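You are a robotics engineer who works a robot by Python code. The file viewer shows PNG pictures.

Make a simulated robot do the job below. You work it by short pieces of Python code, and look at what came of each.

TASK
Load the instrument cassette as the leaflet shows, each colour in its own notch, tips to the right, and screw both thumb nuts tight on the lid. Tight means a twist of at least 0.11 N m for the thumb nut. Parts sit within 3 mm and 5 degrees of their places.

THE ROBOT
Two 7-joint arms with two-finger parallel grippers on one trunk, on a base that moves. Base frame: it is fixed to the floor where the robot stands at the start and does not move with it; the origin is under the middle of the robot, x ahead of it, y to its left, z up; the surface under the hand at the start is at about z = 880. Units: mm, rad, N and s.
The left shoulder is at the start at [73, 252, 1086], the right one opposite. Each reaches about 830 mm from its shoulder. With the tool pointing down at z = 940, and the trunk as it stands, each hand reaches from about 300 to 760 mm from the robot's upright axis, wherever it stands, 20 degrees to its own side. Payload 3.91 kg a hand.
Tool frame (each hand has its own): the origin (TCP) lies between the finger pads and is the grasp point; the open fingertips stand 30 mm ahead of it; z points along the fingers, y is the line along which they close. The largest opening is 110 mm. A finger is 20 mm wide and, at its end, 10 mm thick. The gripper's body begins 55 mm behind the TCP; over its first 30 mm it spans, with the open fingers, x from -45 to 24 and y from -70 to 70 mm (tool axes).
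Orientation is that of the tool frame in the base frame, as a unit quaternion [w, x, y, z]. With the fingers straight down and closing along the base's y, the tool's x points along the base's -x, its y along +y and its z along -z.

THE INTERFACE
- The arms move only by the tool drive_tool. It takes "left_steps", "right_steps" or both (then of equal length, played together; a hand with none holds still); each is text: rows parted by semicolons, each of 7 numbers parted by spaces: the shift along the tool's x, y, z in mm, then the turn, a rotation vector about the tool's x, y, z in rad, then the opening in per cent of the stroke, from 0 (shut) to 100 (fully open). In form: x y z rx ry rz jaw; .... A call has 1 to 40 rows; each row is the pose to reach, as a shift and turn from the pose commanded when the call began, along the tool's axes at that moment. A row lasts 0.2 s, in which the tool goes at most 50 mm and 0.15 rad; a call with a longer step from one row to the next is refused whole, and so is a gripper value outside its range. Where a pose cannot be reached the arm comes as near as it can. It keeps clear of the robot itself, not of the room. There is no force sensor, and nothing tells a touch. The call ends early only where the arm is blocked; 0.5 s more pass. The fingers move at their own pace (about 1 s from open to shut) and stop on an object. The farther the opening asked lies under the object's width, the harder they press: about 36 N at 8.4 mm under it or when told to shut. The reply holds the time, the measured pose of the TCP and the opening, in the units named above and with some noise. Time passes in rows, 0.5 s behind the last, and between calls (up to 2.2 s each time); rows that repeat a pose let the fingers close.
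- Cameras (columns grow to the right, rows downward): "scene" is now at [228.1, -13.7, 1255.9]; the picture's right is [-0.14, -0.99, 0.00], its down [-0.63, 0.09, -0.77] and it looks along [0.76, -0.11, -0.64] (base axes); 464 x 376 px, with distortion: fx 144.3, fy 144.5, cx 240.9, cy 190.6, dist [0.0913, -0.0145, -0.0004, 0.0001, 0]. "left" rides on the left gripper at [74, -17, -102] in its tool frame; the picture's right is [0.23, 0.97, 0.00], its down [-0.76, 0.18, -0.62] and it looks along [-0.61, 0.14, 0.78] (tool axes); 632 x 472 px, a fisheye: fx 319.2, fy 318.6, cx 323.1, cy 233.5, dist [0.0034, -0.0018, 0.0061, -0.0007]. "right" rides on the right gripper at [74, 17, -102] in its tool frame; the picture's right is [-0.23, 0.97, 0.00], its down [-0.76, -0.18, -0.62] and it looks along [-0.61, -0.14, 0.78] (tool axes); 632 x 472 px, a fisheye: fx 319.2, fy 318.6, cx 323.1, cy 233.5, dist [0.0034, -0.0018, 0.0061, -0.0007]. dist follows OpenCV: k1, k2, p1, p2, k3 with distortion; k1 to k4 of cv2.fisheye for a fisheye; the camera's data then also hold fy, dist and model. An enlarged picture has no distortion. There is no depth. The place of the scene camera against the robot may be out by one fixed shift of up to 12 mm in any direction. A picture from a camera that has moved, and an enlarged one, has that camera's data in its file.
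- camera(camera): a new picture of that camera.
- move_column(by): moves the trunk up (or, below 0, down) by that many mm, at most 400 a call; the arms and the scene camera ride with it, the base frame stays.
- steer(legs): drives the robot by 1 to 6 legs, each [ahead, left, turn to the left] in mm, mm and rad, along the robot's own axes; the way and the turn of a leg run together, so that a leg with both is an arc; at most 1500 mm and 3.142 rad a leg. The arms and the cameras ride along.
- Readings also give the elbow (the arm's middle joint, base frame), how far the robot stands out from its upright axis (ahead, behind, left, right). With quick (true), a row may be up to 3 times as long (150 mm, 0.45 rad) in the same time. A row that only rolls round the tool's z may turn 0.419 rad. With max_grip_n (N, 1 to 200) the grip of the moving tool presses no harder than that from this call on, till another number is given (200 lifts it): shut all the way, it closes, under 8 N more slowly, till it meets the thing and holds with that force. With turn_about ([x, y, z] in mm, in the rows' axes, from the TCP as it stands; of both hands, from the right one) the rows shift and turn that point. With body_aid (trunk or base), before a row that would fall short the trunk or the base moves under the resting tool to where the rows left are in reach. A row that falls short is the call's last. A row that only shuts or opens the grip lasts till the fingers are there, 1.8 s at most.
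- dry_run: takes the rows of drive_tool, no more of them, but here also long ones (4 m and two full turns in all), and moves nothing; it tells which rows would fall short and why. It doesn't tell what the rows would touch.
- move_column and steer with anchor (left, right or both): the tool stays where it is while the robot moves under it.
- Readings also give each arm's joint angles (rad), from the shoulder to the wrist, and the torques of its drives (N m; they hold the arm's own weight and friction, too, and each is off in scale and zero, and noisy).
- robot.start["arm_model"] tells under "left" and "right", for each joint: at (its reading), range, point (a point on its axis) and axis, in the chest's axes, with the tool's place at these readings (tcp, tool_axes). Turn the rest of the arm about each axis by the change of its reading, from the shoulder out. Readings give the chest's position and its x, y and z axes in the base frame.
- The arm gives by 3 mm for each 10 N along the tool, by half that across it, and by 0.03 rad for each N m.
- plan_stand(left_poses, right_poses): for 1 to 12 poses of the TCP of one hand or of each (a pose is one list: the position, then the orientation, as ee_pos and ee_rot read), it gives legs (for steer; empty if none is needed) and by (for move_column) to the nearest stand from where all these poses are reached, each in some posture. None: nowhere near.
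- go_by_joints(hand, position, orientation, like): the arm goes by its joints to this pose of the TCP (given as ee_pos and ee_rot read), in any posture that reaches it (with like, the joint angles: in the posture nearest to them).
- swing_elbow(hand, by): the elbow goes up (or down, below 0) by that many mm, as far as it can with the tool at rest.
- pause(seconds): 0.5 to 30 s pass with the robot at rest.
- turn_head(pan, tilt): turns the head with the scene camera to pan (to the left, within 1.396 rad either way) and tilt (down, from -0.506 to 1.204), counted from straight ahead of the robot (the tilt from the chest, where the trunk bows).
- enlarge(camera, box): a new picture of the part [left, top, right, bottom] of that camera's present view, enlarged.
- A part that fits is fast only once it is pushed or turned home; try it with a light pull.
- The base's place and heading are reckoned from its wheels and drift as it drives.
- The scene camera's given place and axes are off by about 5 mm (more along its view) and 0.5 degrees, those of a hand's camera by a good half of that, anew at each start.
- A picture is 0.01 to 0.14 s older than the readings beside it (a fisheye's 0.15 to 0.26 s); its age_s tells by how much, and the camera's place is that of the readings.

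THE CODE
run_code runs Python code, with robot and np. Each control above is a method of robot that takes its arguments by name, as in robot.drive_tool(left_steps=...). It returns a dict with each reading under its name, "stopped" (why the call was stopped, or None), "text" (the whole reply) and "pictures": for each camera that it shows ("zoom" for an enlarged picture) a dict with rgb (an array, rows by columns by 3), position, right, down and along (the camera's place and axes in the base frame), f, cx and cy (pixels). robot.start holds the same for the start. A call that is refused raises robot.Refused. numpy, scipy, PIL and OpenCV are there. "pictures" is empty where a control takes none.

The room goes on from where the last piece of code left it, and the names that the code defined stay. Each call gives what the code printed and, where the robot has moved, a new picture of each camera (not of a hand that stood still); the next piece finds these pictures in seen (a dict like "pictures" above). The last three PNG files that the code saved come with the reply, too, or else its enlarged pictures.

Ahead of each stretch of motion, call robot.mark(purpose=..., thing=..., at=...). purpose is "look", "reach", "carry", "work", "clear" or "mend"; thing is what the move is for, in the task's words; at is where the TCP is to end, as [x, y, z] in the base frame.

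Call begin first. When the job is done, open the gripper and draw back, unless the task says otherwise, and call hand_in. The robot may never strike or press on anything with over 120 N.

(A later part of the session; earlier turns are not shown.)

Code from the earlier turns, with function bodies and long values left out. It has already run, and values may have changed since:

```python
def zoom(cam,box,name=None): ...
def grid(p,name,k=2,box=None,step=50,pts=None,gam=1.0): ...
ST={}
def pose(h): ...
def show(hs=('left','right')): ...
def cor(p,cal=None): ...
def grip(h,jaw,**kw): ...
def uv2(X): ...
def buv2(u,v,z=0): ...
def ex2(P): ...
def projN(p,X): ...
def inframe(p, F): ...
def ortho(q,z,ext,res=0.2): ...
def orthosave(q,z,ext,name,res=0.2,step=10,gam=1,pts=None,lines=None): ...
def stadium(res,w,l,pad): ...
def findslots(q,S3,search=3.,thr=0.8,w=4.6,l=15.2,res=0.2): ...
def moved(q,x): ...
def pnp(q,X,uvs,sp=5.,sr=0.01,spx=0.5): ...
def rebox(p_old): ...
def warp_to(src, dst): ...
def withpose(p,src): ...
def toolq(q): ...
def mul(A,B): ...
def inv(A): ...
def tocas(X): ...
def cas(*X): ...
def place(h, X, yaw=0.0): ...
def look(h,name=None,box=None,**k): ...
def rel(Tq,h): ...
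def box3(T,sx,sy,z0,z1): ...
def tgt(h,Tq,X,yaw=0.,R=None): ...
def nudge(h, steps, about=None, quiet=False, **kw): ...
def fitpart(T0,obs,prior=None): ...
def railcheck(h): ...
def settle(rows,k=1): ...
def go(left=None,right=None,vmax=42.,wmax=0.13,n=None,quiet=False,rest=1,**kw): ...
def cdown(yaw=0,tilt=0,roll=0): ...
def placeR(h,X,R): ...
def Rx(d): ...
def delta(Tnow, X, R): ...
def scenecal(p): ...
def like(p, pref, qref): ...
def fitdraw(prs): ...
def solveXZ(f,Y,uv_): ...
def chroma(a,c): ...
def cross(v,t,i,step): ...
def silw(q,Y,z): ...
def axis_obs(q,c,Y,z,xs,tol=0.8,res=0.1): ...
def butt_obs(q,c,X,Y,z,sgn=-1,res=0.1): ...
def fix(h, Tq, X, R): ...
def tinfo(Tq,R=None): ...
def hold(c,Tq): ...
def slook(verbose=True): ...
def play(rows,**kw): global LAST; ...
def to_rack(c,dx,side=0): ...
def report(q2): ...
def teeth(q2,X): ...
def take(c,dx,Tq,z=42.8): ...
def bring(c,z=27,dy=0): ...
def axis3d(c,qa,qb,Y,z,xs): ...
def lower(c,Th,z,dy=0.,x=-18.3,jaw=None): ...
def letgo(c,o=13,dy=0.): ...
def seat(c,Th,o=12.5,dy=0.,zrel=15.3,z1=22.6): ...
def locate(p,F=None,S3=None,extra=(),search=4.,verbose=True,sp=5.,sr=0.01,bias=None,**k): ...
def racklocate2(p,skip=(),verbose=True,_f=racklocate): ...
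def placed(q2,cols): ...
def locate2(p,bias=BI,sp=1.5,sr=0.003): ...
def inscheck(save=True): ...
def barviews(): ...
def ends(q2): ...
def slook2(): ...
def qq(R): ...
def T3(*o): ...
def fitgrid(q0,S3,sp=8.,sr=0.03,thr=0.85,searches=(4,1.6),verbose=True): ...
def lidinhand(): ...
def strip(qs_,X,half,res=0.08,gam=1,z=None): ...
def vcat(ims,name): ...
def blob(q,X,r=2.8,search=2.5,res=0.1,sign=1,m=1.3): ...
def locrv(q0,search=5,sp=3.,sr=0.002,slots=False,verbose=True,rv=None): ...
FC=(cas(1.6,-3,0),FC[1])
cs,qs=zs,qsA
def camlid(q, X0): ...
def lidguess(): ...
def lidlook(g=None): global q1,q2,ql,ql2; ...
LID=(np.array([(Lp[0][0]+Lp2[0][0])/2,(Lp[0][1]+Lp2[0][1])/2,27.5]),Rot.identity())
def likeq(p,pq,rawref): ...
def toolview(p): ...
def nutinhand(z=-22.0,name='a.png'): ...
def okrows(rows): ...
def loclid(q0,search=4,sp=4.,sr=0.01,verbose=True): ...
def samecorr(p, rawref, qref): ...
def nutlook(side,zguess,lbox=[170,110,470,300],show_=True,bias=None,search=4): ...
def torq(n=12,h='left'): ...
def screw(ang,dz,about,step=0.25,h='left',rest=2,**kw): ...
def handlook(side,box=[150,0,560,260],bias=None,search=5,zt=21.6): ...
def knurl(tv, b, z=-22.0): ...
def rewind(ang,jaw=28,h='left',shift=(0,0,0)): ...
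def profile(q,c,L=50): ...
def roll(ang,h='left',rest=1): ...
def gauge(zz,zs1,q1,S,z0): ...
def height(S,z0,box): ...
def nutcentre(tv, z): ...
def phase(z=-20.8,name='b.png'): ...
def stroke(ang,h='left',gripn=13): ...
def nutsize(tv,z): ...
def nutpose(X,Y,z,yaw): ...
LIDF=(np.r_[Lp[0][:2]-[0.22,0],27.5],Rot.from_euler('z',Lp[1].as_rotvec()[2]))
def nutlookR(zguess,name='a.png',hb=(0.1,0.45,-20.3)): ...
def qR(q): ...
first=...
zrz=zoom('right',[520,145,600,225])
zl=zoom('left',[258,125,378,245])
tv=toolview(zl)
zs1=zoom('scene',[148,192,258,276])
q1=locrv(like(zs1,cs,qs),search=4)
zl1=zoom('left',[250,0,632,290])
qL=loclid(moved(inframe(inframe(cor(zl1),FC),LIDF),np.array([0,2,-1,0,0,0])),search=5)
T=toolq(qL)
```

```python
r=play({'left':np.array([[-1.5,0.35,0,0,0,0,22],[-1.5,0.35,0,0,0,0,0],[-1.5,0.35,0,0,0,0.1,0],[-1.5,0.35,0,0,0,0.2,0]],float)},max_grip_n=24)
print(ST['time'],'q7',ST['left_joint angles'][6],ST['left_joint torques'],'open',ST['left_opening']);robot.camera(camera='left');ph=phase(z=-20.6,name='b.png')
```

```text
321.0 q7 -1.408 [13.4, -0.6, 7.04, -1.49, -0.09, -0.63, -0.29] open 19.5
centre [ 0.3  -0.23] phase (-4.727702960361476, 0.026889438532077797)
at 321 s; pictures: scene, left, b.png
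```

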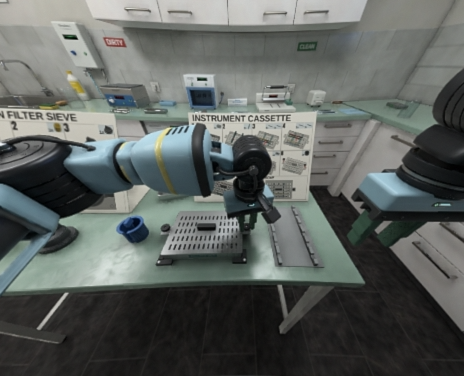

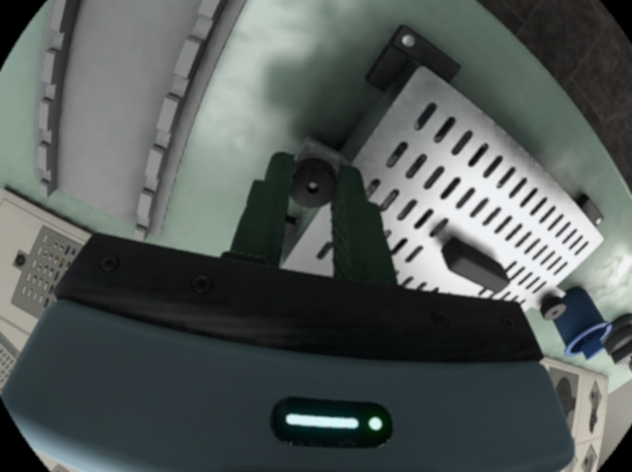

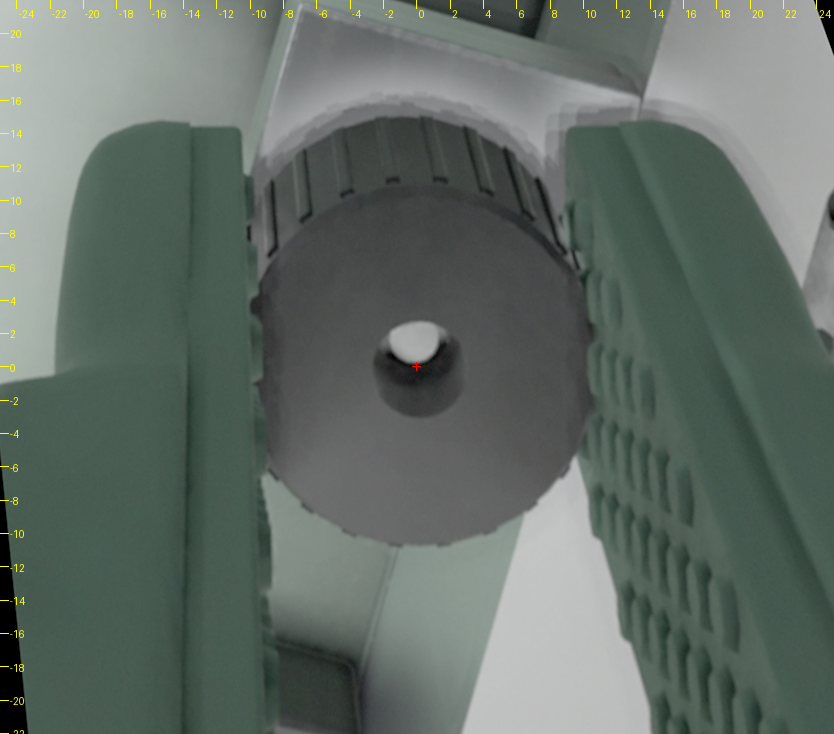

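```python
robot.mark(purpose='clear',thing='thumb nut',at=[float(v) for v in cas(-130,-90,175)])
grip('left',36,max_grip_n=200)
p0,R0_=pose('left')
W=[(p0+[0,0,30],R0_,38,20),(cas(75,-30,150),cdown(np.radians(8)),42),(cas(-130,-90,175),cdown(0),45)]
go(left=W,rest=2)
zs1=zoom('scene',[148,192,258,276]);q1=locrv(like(zs1,cs,qs),search=4);Lp,qlS=camlid(q1,LID)
grid(zs1,'a.png',2.2,gam=0.85)
orthosave(qlS,0,(-135,135,-80,80),'b.png',res=0.23)
zr1=zoom('right',[505,85,632,240]);grid(zr1,'c.png',1.6,gam=0.85)
```

```text
t 321.6
left [1381.1 -505.1  943.7] yaw,tilt,roll [92.68  0.08  0.08] open 39.9 q [2.253, 0.176, -1.576, 1.655, -1.436, 1.58, -1.417]
t 324.5 rows 12
left [1123.1 -545.2 1054.9] yaw,tilt,roll [78.55  0.07  0.09] open 49.8 q [2.419, 0.937, -1.33, 2.208, -1.126, 1.838, -1.785]
scene rivets 3 all 3 rms 0.11 [0.73 0.06 1.08] [-0.05  0.01  0.02]
scene n 65 rms 0.07 [-0.15 -1.74 -1.17] [0.19 0.09 0.03]
lid [ 1.09  0.18 27.69] [-0.19 -0.09 -0.03] holes [-111.91    0.24   27.51] [114.09   0.11  27.87]
at 325 s; pictures: scene, left, a.png, b.png, c.png
```

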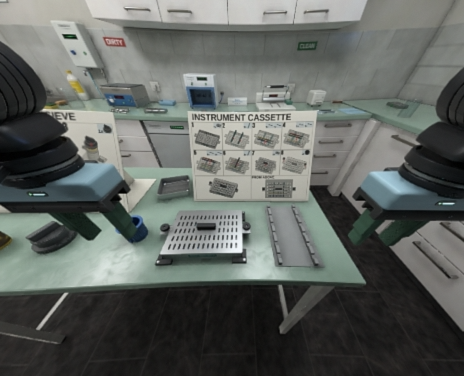

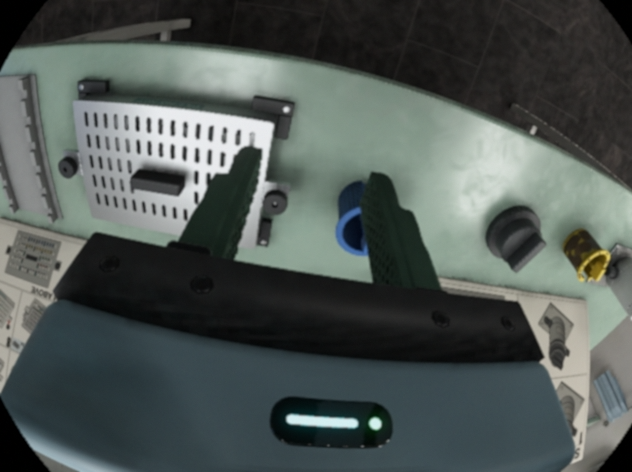

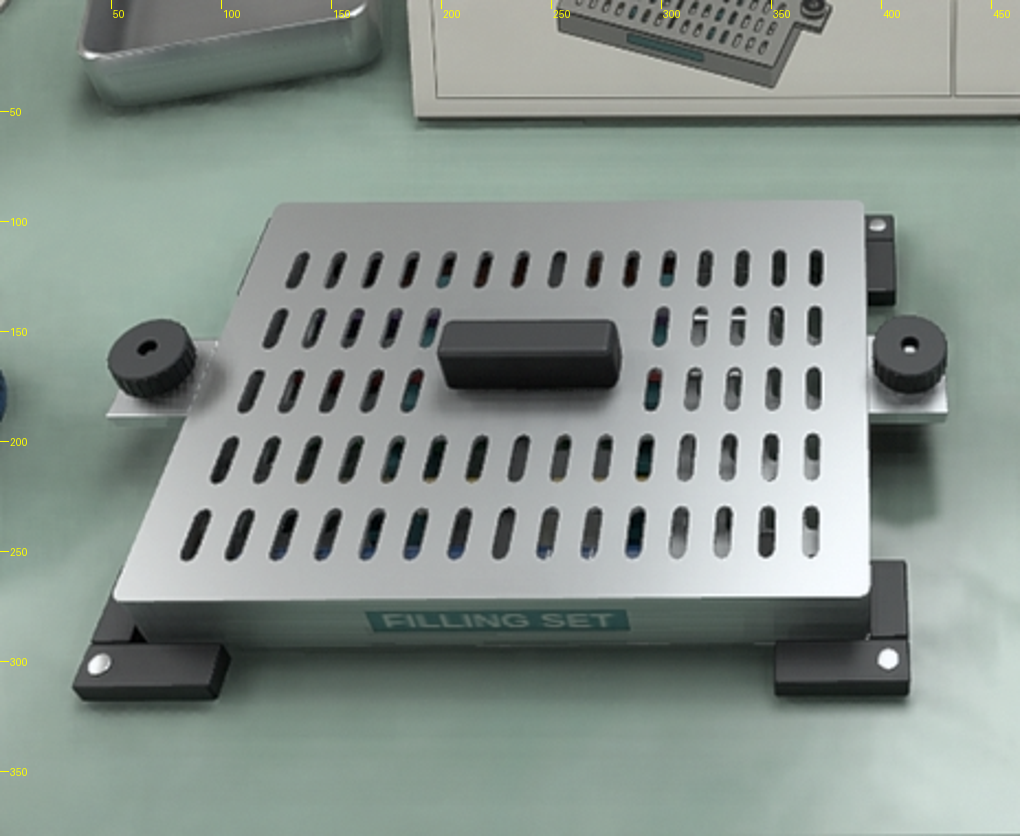

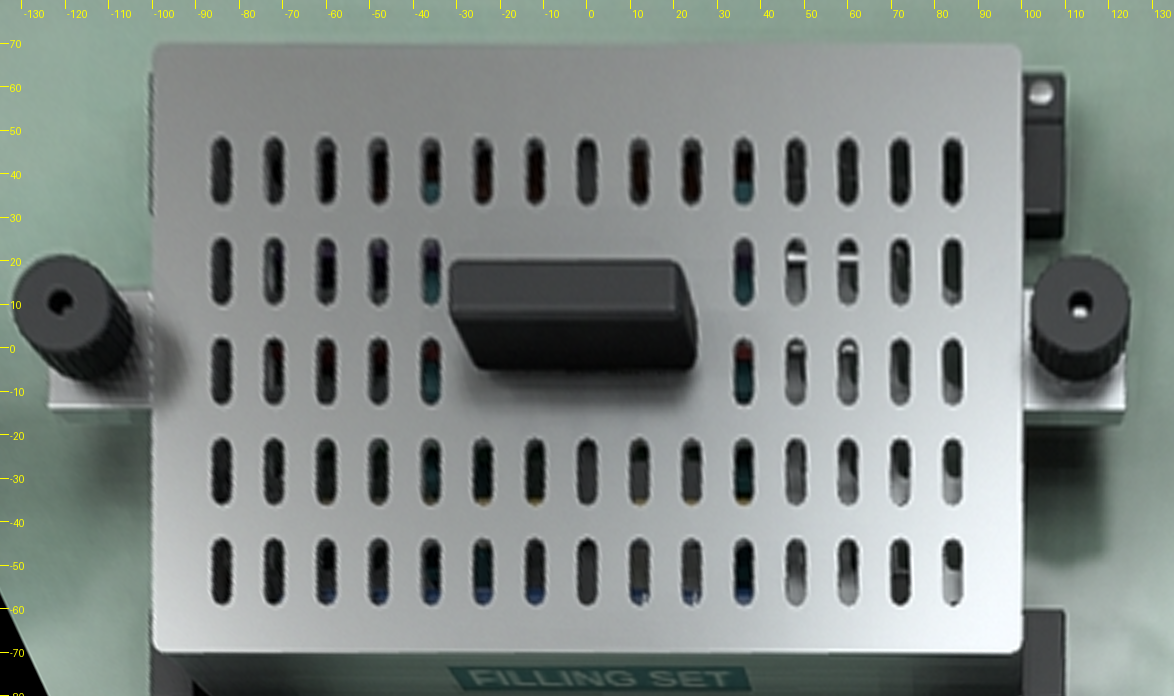

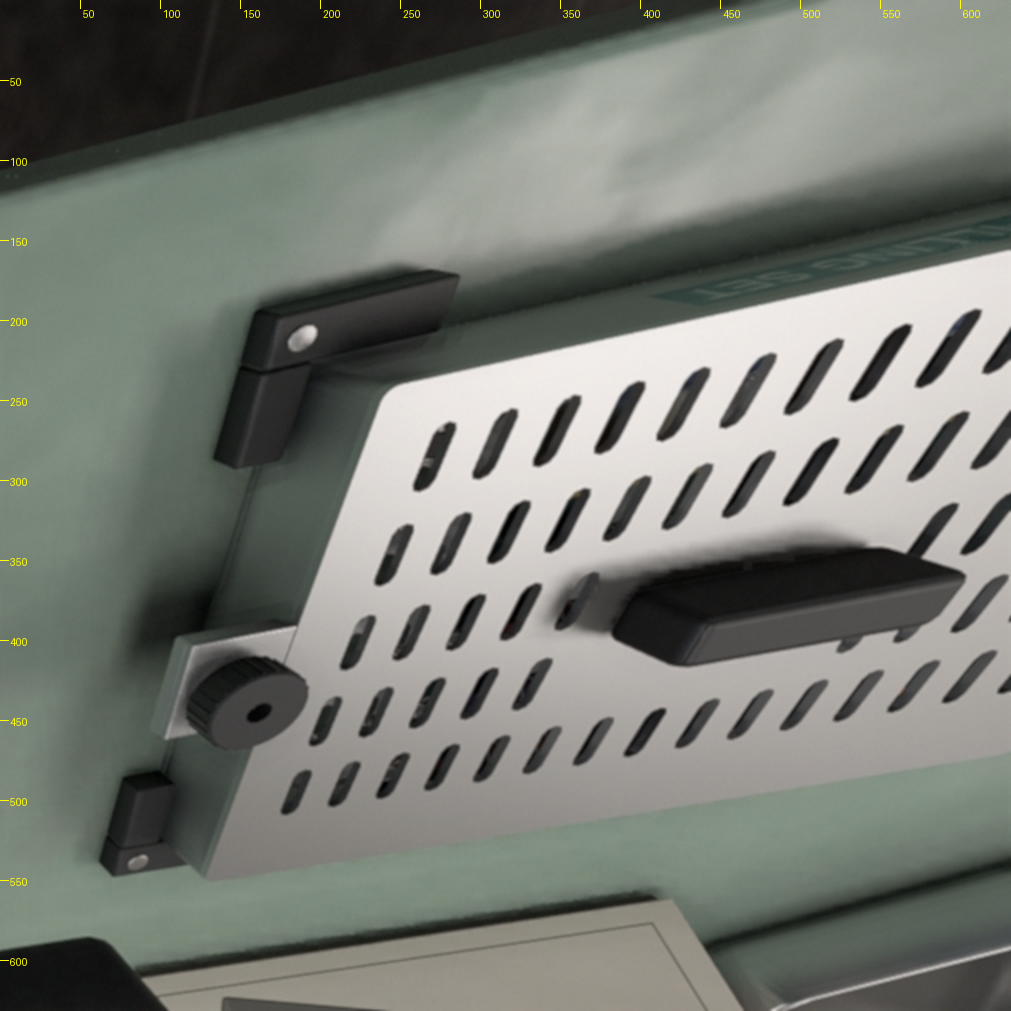

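Request:
hand_in()

```text
Handed in.
```

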